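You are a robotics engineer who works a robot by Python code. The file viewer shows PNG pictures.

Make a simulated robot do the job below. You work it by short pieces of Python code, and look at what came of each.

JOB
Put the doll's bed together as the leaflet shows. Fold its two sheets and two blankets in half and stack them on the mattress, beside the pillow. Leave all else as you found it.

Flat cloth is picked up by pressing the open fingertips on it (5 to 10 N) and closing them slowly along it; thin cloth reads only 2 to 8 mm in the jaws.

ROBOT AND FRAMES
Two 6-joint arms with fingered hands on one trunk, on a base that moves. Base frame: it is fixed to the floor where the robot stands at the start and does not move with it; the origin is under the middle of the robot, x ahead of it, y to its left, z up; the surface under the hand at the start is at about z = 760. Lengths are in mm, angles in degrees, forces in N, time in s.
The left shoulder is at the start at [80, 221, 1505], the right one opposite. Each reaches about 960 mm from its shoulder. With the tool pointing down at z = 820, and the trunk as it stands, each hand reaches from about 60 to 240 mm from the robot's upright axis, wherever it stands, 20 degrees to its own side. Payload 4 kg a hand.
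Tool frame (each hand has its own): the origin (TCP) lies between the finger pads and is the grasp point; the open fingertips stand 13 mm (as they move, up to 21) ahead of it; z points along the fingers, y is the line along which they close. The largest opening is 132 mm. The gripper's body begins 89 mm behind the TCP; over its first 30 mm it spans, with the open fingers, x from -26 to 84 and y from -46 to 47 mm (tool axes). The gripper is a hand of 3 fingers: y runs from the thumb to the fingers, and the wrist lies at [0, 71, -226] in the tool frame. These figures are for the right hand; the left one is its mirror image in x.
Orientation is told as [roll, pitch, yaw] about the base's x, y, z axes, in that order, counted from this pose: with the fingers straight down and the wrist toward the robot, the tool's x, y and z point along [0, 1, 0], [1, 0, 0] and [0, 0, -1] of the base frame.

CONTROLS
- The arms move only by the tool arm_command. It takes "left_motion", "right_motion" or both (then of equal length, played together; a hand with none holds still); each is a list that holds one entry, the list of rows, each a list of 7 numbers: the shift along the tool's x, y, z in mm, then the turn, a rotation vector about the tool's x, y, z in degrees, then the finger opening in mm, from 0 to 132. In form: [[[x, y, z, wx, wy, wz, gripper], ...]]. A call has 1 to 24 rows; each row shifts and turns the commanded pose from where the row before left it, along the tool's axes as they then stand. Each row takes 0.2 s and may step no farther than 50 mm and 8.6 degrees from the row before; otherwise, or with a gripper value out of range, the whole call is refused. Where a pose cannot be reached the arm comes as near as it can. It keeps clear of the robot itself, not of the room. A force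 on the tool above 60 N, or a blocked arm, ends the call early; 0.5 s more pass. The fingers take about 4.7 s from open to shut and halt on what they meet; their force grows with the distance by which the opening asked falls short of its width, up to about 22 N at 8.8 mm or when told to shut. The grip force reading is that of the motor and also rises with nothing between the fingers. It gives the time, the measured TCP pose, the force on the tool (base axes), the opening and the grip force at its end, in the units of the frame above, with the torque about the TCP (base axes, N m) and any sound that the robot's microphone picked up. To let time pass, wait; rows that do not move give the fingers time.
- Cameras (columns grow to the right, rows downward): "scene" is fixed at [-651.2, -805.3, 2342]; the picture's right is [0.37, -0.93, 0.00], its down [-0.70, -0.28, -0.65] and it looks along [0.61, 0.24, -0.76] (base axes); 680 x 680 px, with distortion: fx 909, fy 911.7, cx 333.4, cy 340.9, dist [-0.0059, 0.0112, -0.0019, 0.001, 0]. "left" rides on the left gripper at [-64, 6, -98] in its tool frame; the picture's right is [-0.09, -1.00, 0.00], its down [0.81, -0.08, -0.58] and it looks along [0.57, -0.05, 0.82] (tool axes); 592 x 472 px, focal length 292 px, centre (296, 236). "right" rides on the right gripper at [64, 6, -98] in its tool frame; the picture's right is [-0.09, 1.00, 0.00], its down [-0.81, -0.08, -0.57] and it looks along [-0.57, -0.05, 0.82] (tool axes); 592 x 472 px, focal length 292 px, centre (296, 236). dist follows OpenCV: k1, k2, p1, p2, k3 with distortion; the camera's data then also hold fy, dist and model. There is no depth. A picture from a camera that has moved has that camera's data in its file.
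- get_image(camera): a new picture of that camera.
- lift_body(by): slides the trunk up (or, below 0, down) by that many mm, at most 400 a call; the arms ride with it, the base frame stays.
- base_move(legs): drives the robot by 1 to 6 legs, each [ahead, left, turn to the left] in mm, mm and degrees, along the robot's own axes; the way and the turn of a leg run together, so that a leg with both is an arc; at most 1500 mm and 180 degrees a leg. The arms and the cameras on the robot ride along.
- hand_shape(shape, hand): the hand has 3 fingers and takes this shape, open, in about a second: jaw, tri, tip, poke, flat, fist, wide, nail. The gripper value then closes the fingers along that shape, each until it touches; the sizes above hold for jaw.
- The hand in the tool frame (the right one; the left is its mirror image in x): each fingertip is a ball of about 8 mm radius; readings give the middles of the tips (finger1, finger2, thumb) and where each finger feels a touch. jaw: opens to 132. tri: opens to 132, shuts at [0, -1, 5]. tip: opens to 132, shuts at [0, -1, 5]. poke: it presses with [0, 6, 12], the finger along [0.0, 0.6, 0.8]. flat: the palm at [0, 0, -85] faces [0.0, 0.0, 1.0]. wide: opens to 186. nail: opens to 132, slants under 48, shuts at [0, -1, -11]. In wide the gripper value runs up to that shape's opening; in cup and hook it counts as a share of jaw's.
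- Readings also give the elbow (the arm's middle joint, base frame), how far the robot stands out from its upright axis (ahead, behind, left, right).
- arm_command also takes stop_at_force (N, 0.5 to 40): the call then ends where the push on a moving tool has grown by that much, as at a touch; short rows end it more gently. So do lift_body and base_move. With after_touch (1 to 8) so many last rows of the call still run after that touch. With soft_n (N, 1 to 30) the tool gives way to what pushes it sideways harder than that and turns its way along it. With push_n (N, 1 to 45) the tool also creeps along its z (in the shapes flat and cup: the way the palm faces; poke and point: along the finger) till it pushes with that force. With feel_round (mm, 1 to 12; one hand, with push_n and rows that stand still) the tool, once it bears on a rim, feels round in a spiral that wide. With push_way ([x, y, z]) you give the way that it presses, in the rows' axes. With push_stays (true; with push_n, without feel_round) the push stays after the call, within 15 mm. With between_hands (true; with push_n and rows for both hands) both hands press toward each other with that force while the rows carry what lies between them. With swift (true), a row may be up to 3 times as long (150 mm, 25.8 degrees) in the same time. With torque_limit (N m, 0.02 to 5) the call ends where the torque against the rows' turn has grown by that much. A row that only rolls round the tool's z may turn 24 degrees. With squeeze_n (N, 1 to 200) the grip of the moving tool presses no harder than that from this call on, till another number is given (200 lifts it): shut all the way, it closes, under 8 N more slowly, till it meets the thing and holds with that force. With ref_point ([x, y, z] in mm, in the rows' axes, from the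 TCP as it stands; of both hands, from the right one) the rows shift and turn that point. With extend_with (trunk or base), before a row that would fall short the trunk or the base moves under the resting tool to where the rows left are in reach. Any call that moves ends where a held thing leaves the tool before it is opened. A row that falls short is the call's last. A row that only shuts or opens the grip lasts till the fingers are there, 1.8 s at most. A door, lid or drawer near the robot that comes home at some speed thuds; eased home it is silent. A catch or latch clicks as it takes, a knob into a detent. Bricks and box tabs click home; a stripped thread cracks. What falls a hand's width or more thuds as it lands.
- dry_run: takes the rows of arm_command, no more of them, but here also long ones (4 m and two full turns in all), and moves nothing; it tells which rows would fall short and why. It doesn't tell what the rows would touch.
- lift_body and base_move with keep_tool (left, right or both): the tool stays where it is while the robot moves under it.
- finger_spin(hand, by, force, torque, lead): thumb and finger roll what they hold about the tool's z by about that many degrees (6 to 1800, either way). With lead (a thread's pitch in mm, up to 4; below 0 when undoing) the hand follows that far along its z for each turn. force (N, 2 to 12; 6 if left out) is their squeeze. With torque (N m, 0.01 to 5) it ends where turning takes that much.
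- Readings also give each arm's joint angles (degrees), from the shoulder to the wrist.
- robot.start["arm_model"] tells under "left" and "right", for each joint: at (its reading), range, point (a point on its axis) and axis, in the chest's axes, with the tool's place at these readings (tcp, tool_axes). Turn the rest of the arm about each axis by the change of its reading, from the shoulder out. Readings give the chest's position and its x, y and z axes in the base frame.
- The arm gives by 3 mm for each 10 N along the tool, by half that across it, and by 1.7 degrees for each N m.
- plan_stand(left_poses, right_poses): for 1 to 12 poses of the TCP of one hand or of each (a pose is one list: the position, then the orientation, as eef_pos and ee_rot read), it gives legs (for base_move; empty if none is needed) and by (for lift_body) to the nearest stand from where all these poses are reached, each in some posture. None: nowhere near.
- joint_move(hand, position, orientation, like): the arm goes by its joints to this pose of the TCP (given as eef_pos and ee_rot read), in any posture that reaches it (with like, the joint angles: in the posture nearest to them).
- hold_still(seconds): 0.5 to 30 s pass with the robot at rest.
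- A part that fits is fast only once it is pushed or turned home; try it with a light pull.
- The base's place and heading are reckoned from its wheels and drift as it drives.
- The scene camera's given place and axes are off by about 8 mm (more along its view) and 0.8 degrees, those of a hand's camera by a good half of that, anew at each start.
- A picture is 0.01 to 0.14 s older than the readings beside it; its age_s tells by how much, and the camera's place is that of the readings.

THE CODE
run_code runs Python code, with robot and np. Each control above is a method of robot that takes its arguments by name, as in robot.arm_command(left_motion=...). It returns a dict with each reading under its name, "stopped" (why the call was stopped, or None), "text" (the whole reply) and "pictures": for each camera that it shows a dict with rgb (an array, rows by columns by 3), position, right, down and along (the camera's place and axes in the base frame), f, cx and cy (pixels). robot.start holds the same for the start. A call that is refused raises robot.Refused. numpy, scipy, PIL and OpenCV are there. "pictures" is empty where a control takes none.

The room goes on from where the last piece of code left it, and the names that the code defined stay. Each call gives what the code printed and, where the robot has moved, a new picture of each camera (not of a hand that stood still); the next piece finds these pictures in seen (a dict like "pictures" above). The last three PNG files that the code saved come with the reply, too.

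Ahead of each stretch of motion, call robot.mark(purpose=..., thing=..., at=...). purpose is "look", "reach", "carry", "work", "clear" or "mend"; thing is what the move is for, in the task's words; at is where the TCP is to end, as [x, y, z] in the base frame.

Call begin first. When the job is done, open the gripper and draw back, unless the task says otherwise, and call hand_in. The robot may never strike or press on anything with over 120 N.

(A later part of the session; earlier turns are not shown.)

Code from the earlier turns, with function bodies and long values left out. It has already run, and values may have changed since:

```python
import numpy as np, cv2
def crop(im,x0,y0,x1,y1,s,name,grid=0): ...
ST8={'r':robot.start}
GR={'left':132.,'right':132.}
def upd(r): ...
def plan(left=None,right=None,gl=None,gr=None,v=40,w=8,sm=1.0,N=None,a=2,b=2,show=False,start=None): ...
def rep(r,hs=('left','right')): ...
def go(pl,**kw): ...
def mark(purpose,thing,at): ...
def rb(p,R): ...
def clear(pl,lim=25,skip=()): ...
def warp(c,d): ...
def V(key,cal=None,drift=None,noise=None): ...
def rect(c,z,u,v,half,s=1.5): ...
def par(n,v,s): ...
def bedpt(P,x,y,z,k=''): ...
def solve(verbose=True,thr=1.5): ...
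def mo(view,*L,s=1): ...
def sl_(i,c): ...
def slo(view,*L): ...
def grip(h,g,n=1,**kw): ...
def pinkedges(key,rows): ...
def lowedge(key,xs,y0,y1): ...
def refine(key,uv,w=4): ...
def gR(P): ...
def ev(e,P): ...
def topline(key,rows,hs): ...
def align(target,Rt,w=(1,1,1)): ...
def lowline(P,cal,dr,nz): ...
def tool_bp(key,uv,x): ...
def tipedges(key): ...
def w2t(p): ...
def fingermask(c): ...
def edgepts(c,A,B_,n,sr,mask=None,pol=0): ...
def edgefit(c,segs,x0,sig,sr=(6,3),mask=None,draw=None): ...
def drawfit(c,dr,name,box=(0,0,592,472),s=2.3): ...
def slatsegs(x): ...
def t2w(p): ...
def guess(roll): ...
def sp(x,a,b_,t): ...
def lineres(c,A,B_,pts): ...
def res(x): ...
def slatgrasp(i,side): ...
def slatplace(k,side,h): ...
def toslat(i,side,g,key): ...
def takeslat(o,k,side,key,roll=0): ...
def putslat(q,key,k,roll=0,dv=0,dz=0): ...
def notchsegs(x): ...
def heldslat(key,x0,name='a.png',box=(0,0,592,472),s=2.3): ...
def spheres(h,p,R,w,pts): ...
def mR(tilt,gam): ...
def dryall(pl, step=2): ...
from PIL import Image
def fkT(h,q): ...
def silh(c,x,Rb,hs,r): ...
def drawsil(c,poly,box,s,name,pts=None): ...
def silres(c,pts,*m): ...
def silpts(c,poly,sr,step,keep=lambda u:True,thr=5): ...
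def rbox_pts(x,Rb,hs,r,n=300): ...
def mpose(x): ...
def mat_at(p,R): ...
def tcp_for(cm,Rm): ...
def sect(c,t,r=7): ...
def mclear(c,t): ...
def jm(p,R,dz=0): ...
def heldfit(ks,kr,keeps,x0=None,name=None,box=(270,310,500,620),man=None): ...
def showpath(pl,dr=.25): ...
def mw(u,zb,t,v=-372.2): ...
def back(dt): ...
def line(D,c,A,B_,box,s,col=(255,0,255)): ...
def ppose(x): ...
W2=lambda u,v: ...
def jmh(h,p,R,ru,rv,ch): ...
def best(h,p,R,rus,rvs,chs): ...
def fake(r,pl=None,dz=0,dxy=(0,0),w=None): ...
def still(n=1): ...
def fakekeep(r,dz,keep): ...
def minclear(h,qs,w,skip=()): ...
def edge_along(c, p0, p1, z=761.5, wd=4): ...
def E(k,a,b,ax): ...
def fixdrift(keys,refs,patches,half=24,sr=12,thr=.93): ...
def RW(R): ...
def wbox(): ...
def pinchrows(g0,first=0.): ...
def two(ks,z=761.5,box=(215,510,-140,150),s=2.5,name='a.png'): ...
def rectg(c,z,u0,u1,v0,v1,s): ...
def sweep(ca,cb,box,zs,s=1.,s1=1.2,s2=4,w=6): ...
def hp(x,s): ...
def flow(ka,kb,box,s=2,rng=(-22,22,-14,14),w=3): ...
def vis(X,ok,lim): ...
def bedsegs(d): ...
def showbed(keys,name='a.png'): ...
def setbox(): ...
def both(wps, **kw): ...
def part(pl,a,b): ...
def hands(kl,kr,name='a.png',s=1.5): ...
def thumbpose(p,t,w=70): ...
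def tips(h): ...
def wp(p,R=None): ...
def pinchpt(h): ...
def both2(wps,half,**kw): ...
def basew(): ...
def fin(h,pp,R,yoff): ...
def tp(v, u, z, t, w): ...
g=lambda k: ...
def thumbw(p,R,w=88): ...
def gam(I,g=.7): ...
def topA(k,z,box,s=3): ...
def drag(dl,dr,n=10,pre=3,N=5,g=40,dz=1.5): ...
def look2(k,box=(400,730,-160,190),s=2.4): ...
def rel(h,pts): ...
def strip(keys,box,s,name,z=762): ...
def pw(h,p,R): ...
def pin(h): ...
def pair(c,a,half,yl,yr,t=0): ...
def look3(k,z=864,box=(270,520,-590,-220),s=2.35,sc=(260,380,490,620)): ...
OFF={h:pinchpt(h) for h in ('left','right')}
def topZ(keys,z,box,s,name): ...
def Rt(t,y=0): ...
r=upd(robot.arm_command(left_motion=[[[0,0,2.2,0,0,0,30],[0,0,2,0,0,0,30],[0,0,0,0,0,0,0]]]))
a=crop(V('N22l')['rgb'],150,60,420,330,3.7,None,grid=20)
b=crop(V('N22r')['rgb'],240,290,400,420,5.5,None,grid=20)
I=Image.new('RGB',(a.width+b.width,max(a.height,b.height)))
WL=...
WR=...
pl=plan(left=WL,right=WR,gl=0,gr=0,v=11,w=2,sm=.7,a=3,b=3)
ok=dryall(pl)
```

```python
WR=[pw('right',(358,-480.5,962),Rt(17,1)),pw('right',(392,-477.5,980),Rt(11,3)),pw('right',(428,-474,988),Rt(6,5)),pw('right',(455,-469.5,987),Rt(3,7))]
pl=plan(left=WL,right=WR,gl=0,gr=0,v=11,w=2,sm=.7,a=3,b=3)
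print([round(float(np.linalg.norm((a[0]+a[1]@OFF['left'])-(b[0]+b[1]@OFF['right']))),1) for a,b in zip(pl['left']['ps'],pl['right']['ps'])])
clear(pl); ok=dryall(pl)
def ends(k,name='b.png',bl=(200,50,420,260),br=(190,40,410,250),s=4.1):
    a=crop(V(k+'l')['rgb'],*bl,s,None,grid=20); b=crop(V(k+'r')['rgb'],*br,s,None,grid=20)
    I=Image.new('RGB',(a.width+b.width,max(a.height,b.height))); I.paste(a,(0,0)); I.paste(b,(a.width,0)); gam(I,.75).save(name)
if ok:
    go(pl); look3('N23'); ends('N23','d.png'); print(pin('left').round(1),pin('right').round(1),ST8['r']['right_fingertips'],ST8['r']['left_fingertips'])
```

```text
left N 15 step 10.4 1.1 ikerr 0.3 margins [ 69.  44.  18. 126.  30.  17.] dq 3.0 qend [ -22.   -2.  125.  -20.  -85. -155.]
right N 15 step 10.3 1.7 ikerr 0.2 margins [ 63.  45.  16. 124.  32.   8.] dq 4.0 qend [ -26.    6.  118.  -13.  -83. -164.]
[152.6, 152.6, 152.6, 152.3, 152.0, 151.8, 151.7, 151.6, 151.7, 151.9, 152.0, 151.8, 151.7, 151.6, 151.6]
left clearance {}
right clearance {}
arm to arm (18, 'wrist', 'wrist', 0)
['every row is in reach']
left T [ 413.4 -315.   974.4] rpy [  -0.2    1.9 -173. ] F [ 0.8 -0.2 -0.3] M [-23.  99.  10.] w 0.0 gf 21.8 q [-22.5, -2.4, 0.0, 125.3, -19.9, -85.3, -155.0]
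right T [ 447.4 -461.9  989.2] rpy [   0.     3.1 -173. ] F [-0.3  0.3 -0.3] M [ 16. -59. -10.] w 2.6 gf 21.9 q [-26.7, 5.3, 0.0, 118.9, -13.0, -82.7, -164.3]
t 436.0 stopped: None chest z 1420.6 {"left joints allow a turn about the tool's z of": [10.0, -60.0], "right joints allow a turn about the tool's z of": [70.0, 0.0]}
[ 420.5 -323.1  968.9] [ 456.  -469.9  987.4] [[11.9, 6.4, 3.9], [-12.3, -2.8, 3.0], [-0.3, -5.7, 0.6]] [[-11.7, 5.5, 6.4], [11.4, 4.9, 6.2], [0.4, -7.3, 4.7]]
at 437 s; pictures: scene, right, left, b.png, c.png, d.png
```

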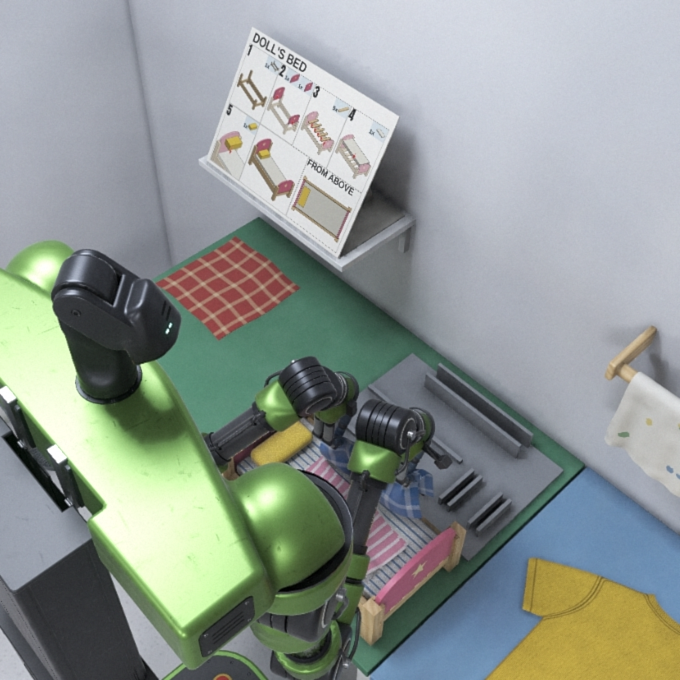

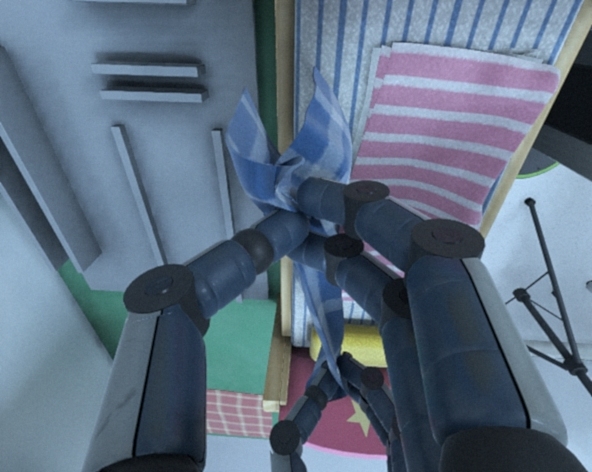

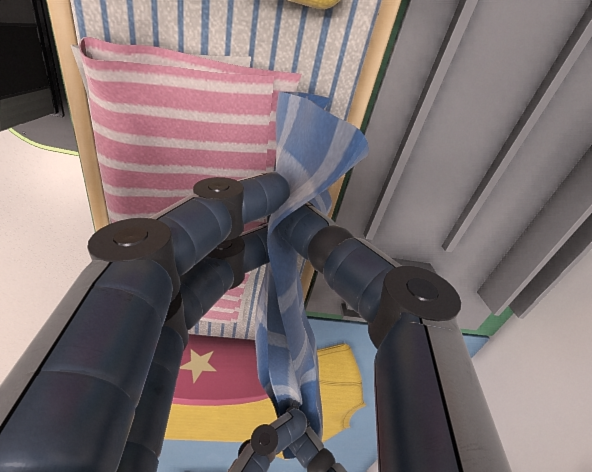

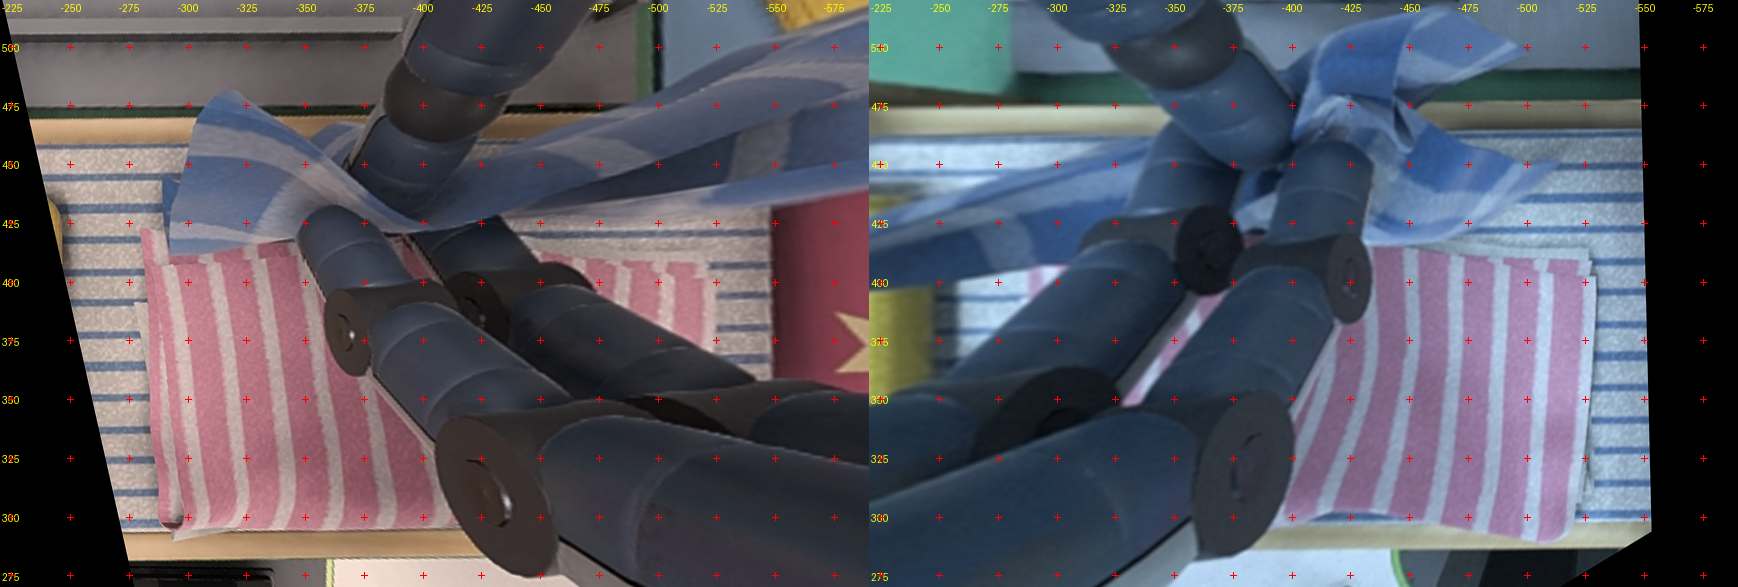

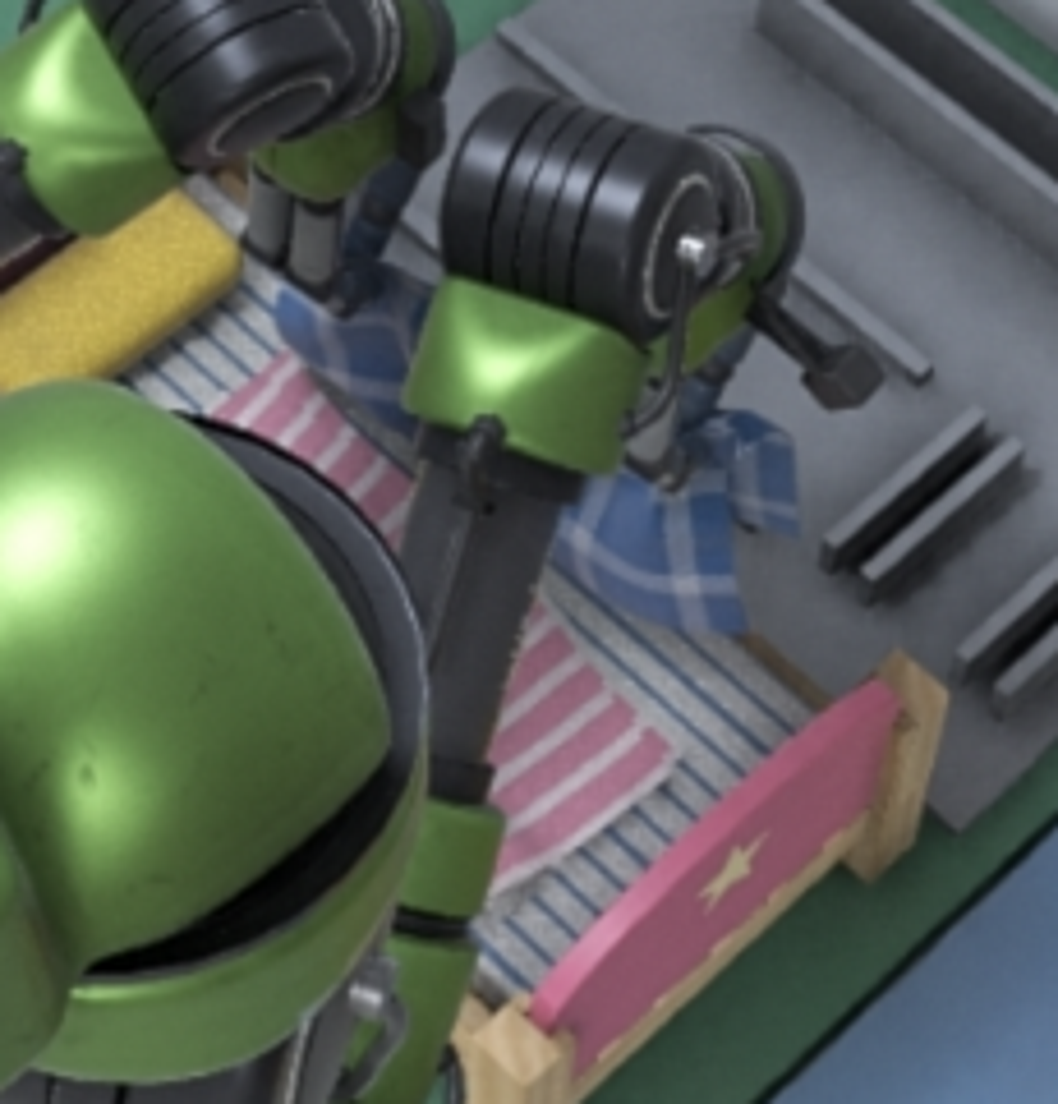

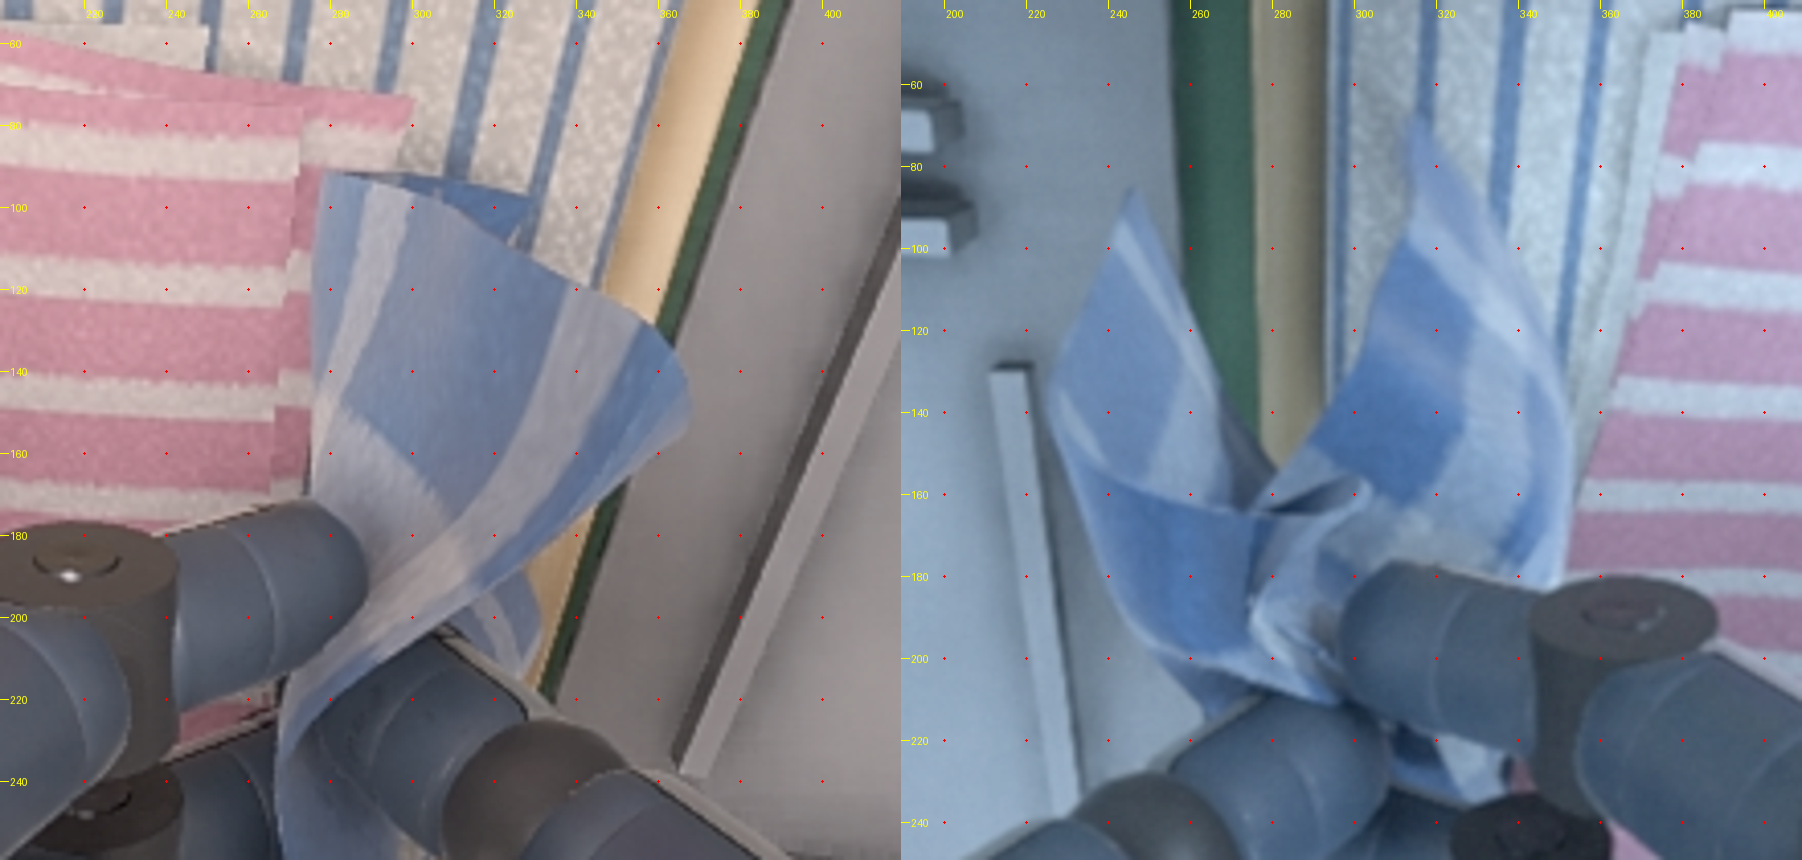

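```python
WL=[pw('left',(411,-325,962),Rt(5,6)),pw('left',(389,-327,945),Rt(13,4)),pw('left',(363,-327,921),Rt(23,2)),pw('left',(345,-327,900),Rt(32,0))]
WR=[pw('right',(447,-472,969),Rt(6,6)),pw('right',(414,-476.5,948),Rt(14,4)),pw('right',(372,-478.5,922),Rt(24,2)),pw('right',(345,-479,901),Rt(32,0))]
mark('carry','blue blanket',WR[-1][0].round().tolist())
pl=plan(left=WL,right=WR,gl=0,gr=0,v=11,w=2.7,sm=.7,a=2,b=3)
print([round(float(np.linalg.norm((a[0]+a[1]@OFF['left'])-(b[0]+b[1]@OFF['right']))),1) for a,b in zip(pl['left']['ps'],pl['right']['ps'])])
clear(pl); ok=dryall(pl)
if ok:
    go(pl); look3('N24'); ends('N24','d.png'); print(pin('left').round(1),pin('right').round(1),ST8['r']['right_fingertips'],ST8['r']['left_fingertips'])
```

```text
left N 16 step 8.2 2.3 ikerr 0.3 margins [ 63.  34.  18. 101.  31.  17.] dq 5.0 qend [ -44.  -32.  124.  -63.  -48. -110.]
right N 16 step 10.7 2.5 ikerr 0.2 margins [55. 40. 22. 99. 33.  8.] dq 7.0 qend [ -52.  -26.  120.  -65.  -55. -109.]
[152.1, 152.0, 152.0, 152.0, 152.0, 152.1, 152.2, 152.1, 152.1, 152.1, 152.1, 152.0, 151.9, 151.9, 152.0, 152.0]
left clearance {}
right clearance {}
arm to arm (34, 'wrist', 'wrist', 0)
['every row is in reach']
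left T [ 335.  -319.2  904.4] rpy [   0.4   31.9 -179.7] F [ 1.9  0.6 -0.4] M [-143.  243. -190.] w 0.0 gf 21.8 q [-44.0, -32.2, 0.0, 124.4, -63.4, -48.6, -109.7]
right T [ 334.6 -470.6  901.6] rpy [   0.    32.1 -180. ] F [ 0.5  3.2 -0.6] M [-265.  -21. -230.] w 2.6 gf 21.9 q [-52.6, -26.5, 0.0, 120.7, -64.9, -55.6, -108.3]
t 440.5 stopped: None chest z 1420.6 {"left joints allow a turn about the tool's z of": [20.0, -100.0], "right joints allow a turn about the tool's z of": [90.0, -30.0]}
[ 344.6 -327.5  900.3] [ 343.8 -478.9  901.4] [[11.9, 6.4, 3.9], [-12.3, -2.8, 3.0], [-0.3, -5.7, 0.6]] [[-11.7, 5.5, 6.4], [11.4, 4.9, 6.2], [0.1, -6.8, 3.7]]
at 440 s; pictures: scene, right, left, b.png, c.png, d.png
```

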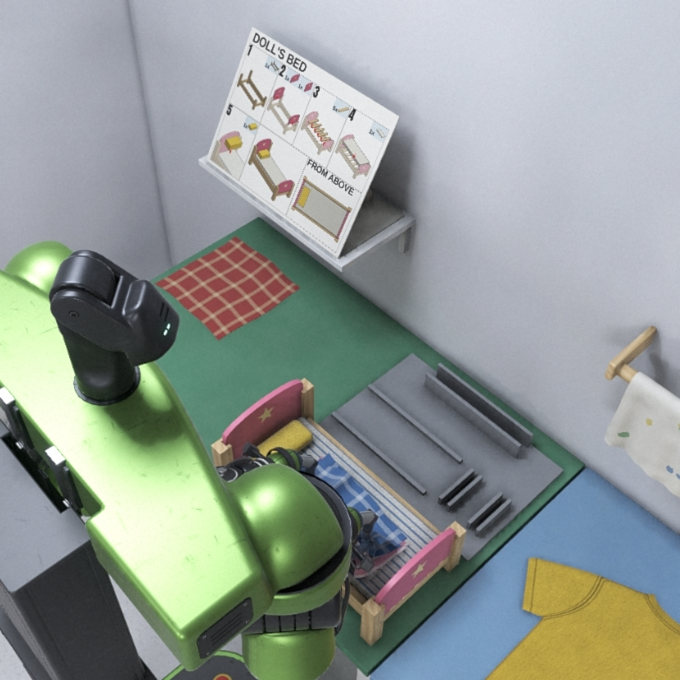

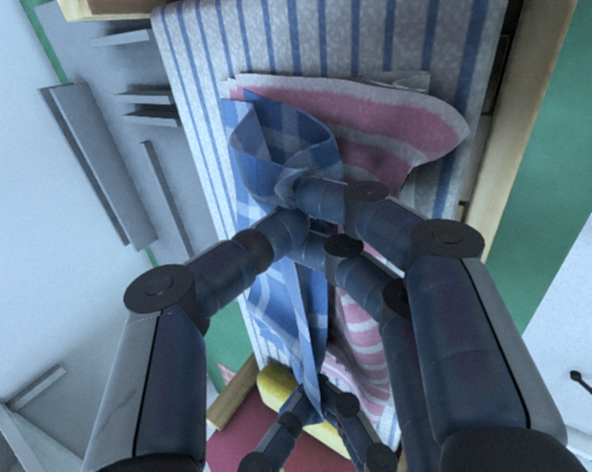

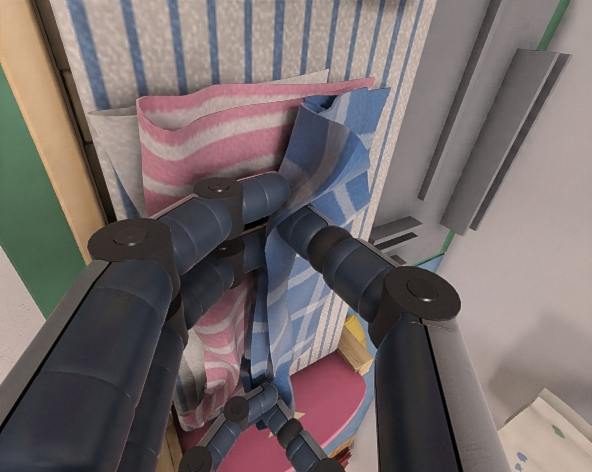

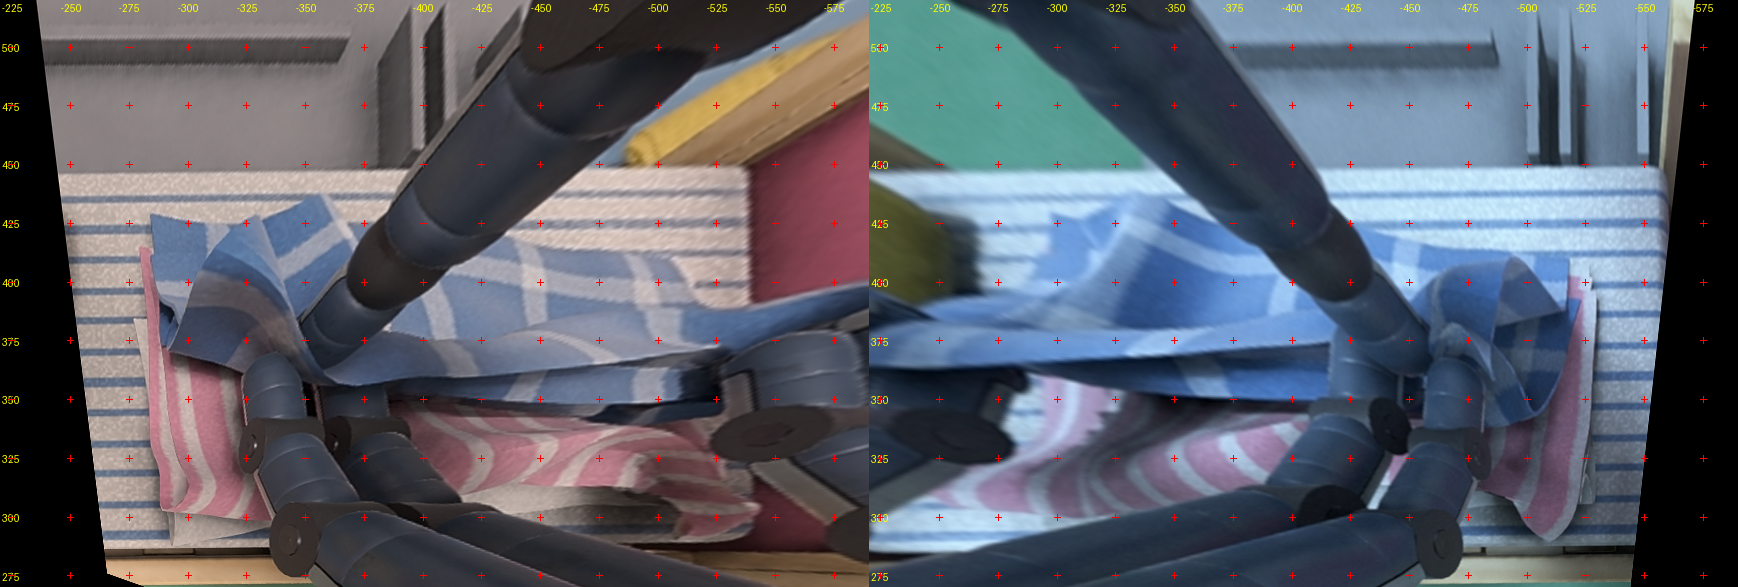

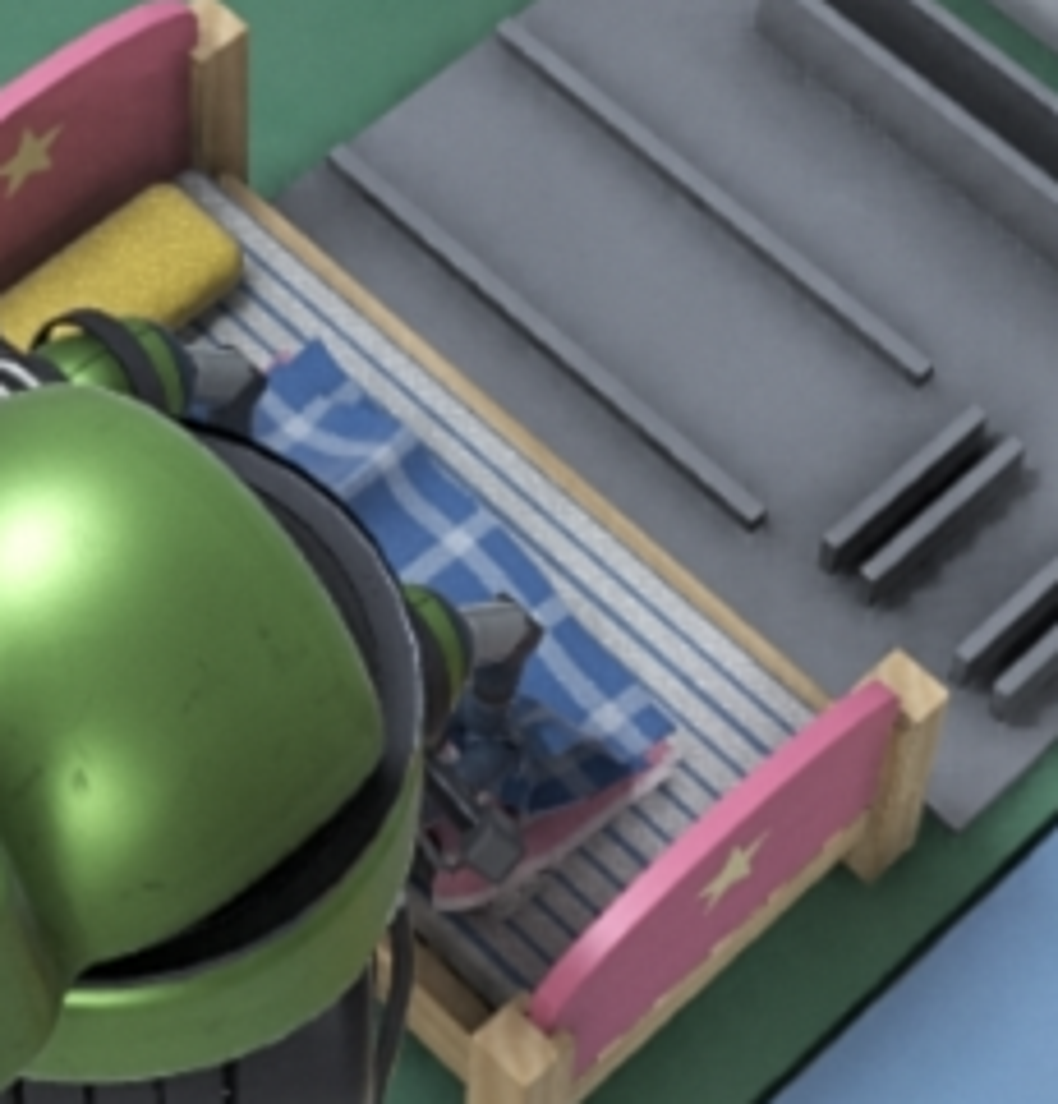

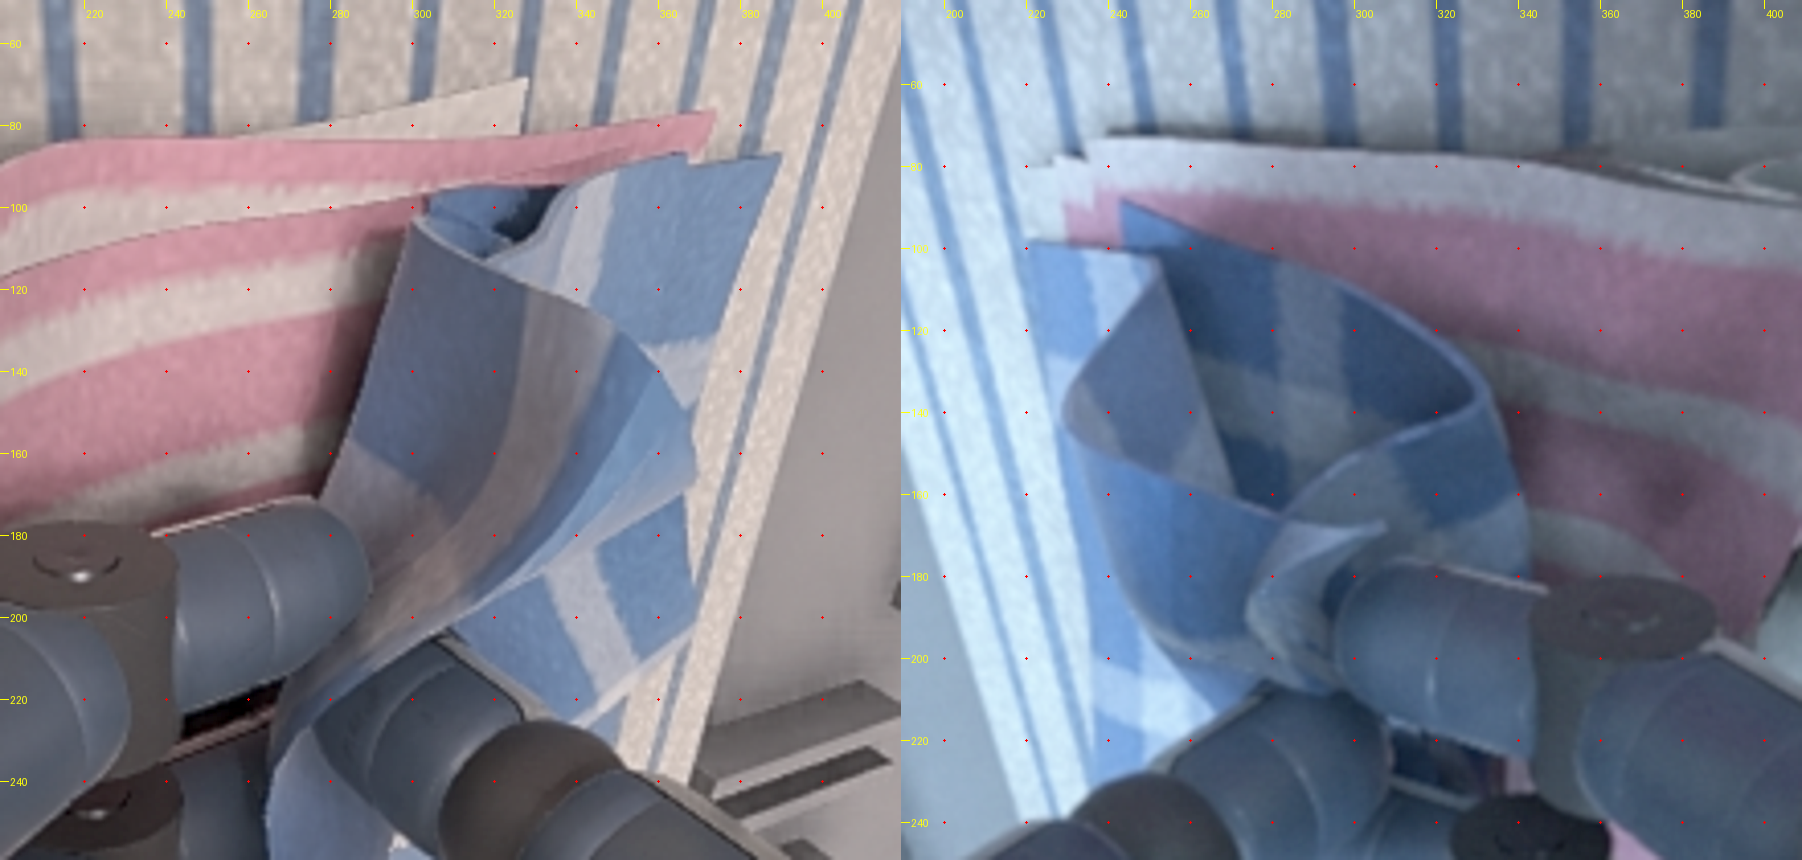

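```python
WL=[pw('left',(343,-327,897),Rt(39)),pw('left',(342,-327,894),Rt(46))]
WR=[pw('right',(344,-478.5,898),Rt(39)),pw('right',(343,-478.5,895),Rt(46))]
mark('carry','blue blanket',WR[-1][0].round().tolist())
pl=plan(left=WL,right=WR,gl=0,gr=0,v=11,w=3,sm=.6)
clear(pl); ok=dryall(pl)
if ok:
    go(pl)
    mark('clear','blue blanket',w2t(np.array([352,-478,905.])).round().tolist())
    rows=[[0,-d,0,0,0,0,g] for d,g in ((1.5,8),(3,14),(3,20),(3,26),(2,28),(1,28))]
    r=upd(robot.arm_command(left_motion=[rows],right_motion=[rows])); rep(r); GR.update(left=28,right=28)
    look3('N25'); ends('N25','d.png',bl=(150,50,420,300),br=(190,50,460,300),s=3.3); print(tips('left'),tips('right'))
```

```text
left N 7 step 1.7 2.8 ikerr 0.1 margins [54. 32. 23. 73. 62. 63.] dq 6.0 qend [-53. -34. 116. -91. -53. -83.]
right N 7 step 1.5 2.8 ikerr 0.1 margins [47. 38. 27. 75. 56. 64.] dq 5.0 qend [-60. -28. 112. -89. -59. -86.]
left clearance {'mattress': (24, 'finger', 6)}
right clearance {'mattress': (21, 'finger', 6)}
arm to arm (35, 'wrist', 'wrist', 3)
['every row is in reach']
left T [ 330.7 -318.6  897.3] rpy [ -0.2  45.9 179.5] F [2.1 0.9 0. ] M [-121.  220. -270.] w 0.0 gf 22.1 q [-53.4, -34.5, 0.0, 116.3, -91.0, -53.8, -82.9]
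right T [ 333.9 -469.6  894.5] rpy [   0.3   45.7 -179.8] F [ 0.3  3.3 -1.4] M [-234. -161. -320.] w 2.6 gf 22.2 q [-60.3, -28.1, 0.0, 112.6, -88.3, -59.2, -86.3]
t 442.3 stopped: None chest z 1420.6 {"left joints allow a turn about the tool's z of": [40.0, -300.0], "right joints allow a turn about the tool's z of": [290.0, -40.0]}
left T [ 340.2 -318.7  907. ] rpy [ -0.2  45.9 179.7] F [1.2 1.2 0. ] M [-111.  147. -230.] w 28.1 gf 0.0 q [-50.6, -34.0, 0.0, 117.7, -89.8, -51.0, -85.3]
right T [ 343.  -470.2  903.5] rpy [   0.4   45.7 -179.7] F [ 1.   2.6 -1.9] M [-287. -141. -340.] w 27.3 gf 0.0 q [-57.9, -27.7, 0.0, 113.9, -87.3, -56.9, -88.5]
t 443.9 stopped: None chest z 1420.6 {"left joints allow a turn about the tool's z of": [30.0, -300.0], "right joints allow a turn about the tool's z of": [290.0, -40.0]}
[[ 334.5 -315.2  888. ]
 [ 334.5 -338.3  886.5]
 [ 365.4 -327.4  921.2]] [[ 337.3 -490.5  884.5]
 [ 336.7 -466.2  884. ]
 [ 366.9 -479.2  916.7]]
at 444 s; pictures: scene, right, left, b.png, c.png, d.png
```

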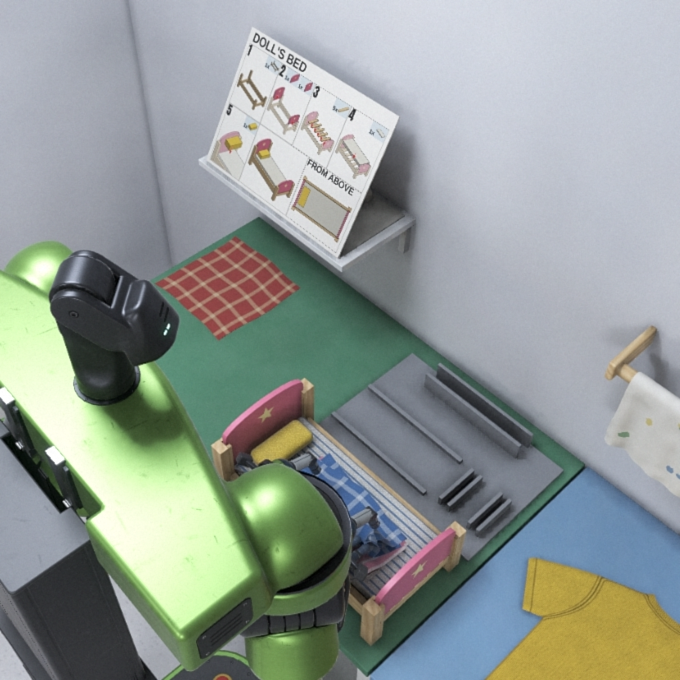

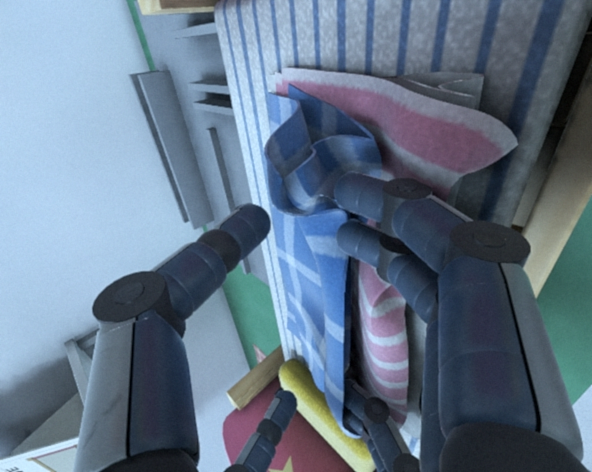

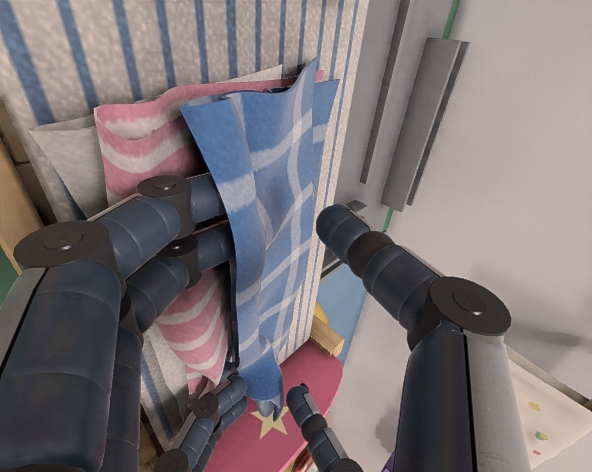

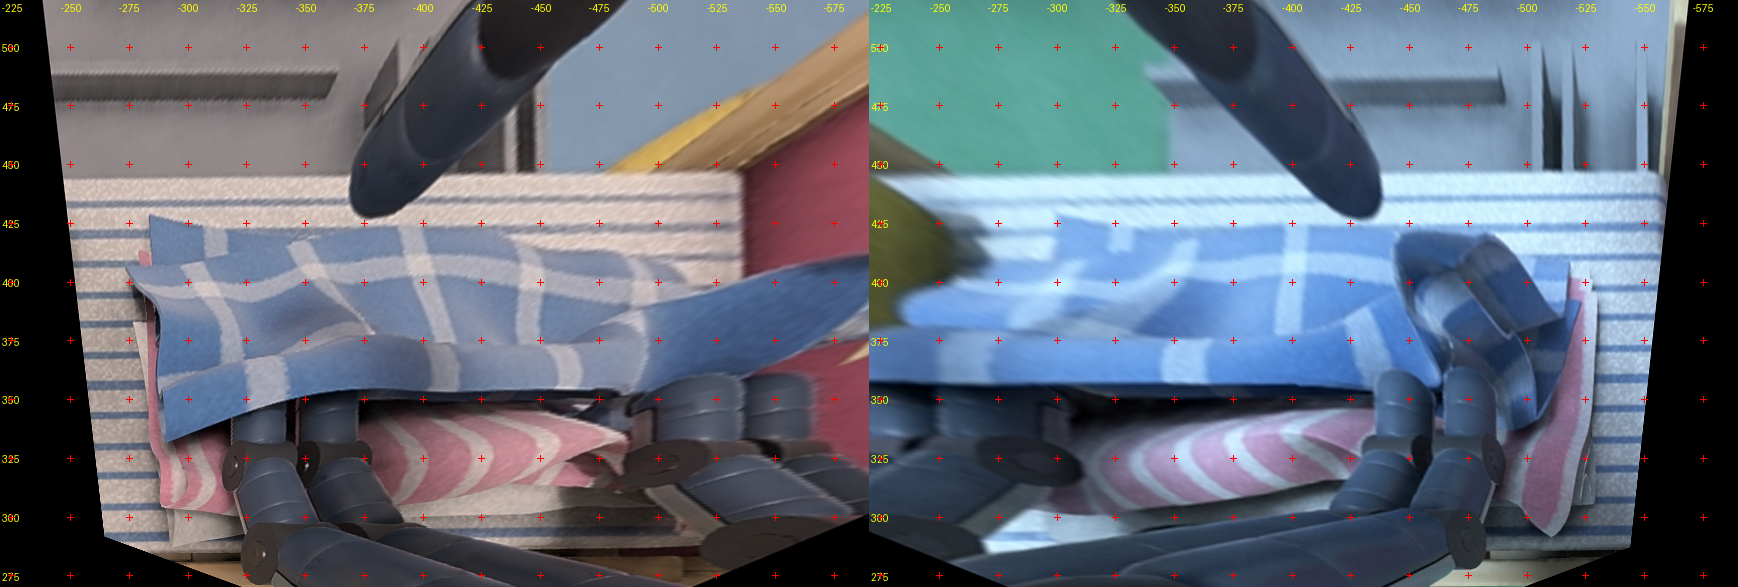

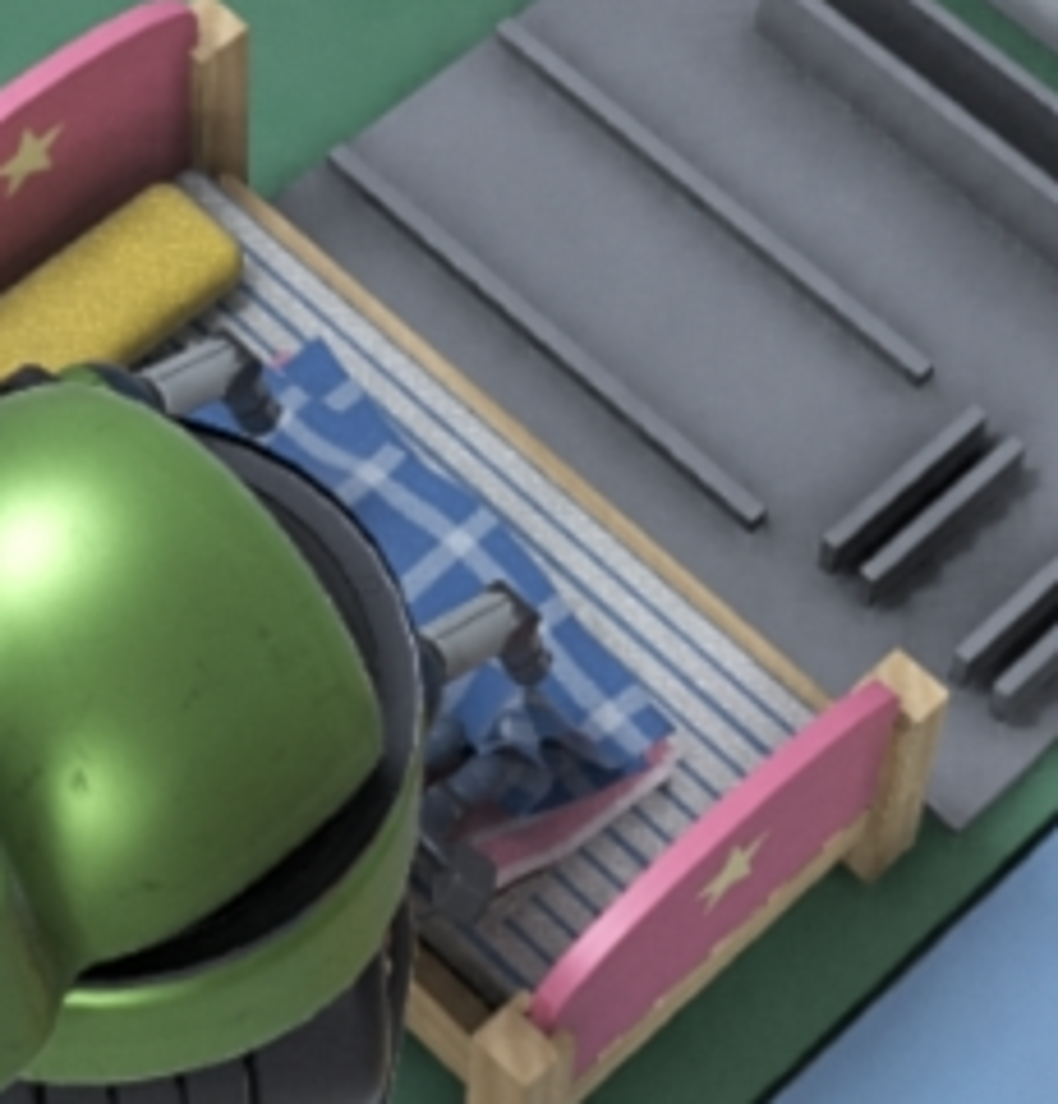

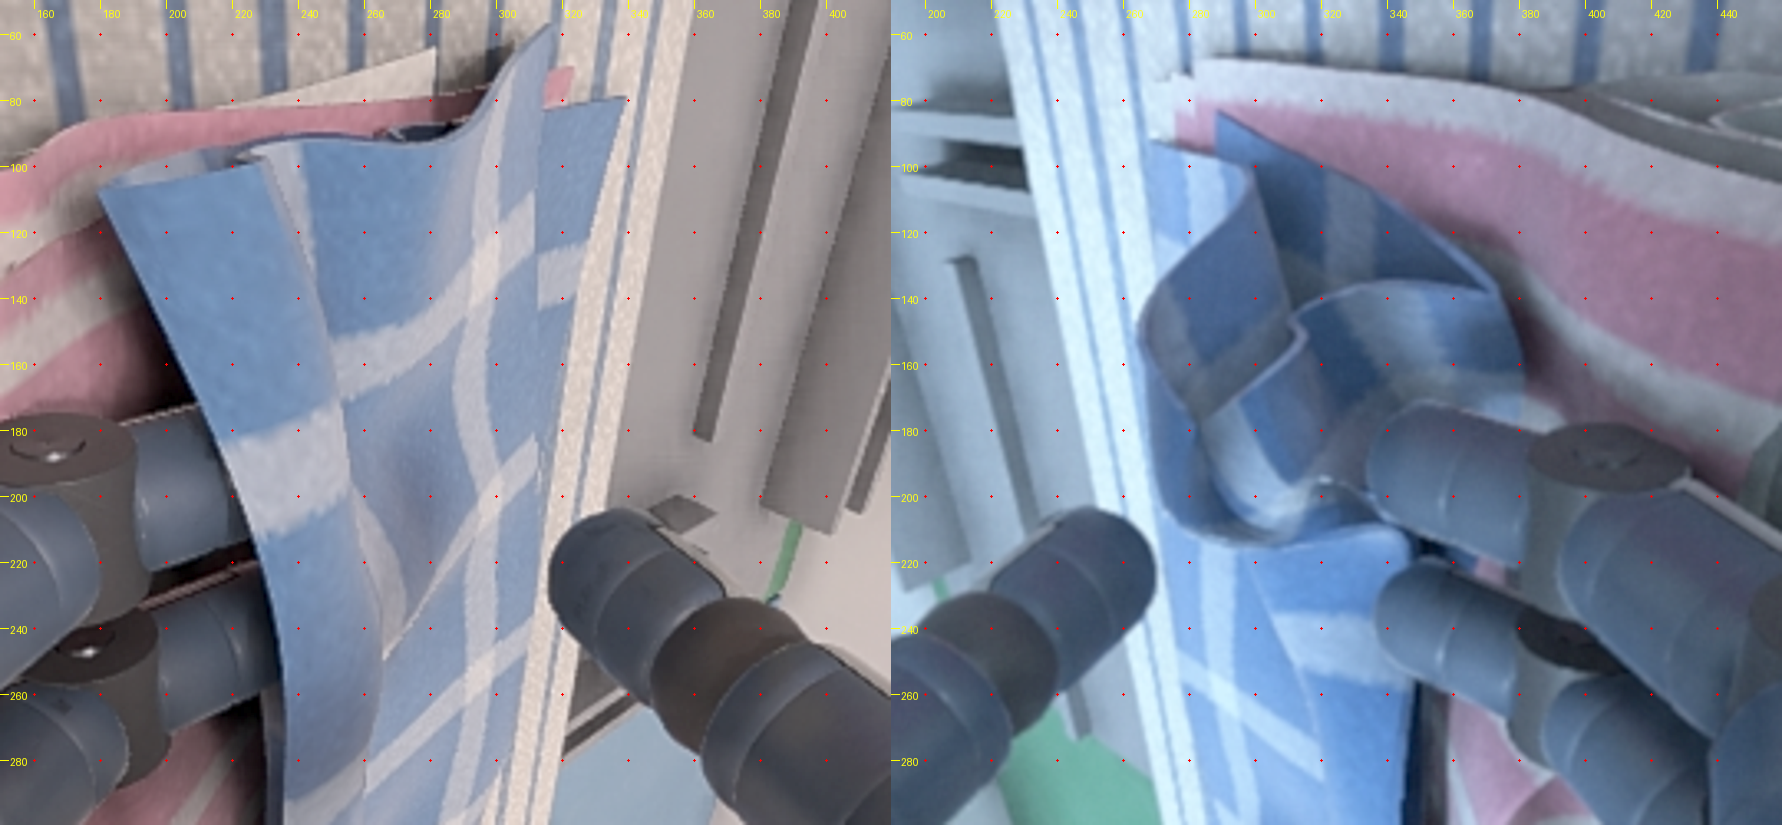

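```python
mark('reach','blue blanket',tp(-495,395,918,-8,40)[0].round().tolist())
WL=[tp(-328,356,926,42,30),tp(-345,366,932,22,36),tp(-363,388,918,-8,40)]
WR=[tp(-480,357,924,42,30),tp(-487,370,933,22,36),tp(-496,396,920,-8,40)]
pl=plan(left=WL,right=WR,gl=40,gr=40,v=11,w=4.5,sm=.7)
clear(pl); ok=dryall(pl)
if ok:
    go(pl); look3('N26'); strip(['N26l','N26r'],(280,450,-540,-270),3.3,'d.png',z=885); print(tips('left'),tips('right'))
    for k in ('N26l','N26r'): print(np.round(V(k)['position'],1))
```

```text
left N 15 step 6.1 4.2 ikerr 0.2 margins [57. 32. 18. 76. 28. 18.] dq 8.0 qend [ -28.   -5.  121.  -15.  -87. -154.]
right N 15 step 6.8 4.3 ikerr 0.1 margins [50. 38. 19. 78. 28. 15.] dq 8.0 qend [ -27.   -4.  120.  -13.  -87. -157.]
left clearance {'mattress': (21, 'finger', 0)}
right clearance {'mattress': (18, 'finger', 0)}
arm to arm (17, 'wrist', 'wrist', 14)
['every row is in reach']
left T [ 354.7 -354.3  926.5] rpy [   0.1   -8.1 -179.7] F [ 0.4 -0.6 -0.9] M [83. 59. 10.] w 39.8 gf 0.0 q [-28.5, -5.5, 0.0, 121.6, -15.1, -87.7, -153.6]
right T [ 363.4 -488.1  928.5] rpy [ -0.3  -7.9 179.9] F [-0.2 -0.7 -0.3] M [ 97. -44. -20.] w 39.0 gf 0.1 q [-27.1, -4.3, 0.0, 120.7, -13.6, -87.1, -156.3]
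t 447.4 stopped: None chest z 1420.6 {"left joints allow a turn about the tool's z of": [10.0, -50.0], "right joints allow a turn about the tool's z of": [50.0, -10.0]}
[[ 332.1 -351.   925.9]
 [ 331.9 -374.8  925.2]
 [ 389.  -363.2  918.8]] [[ 340.7 -507.9  927.7]
 [ 341.2 -484.   927.5]
 [ 398.  -496.3  920.3]]
[ 372.5 -299.9 1021.7]
[ 377.7 -563.3 1029.2]
at 447 s; pictures: scene, right, left, b.png, c.png, d.png
```

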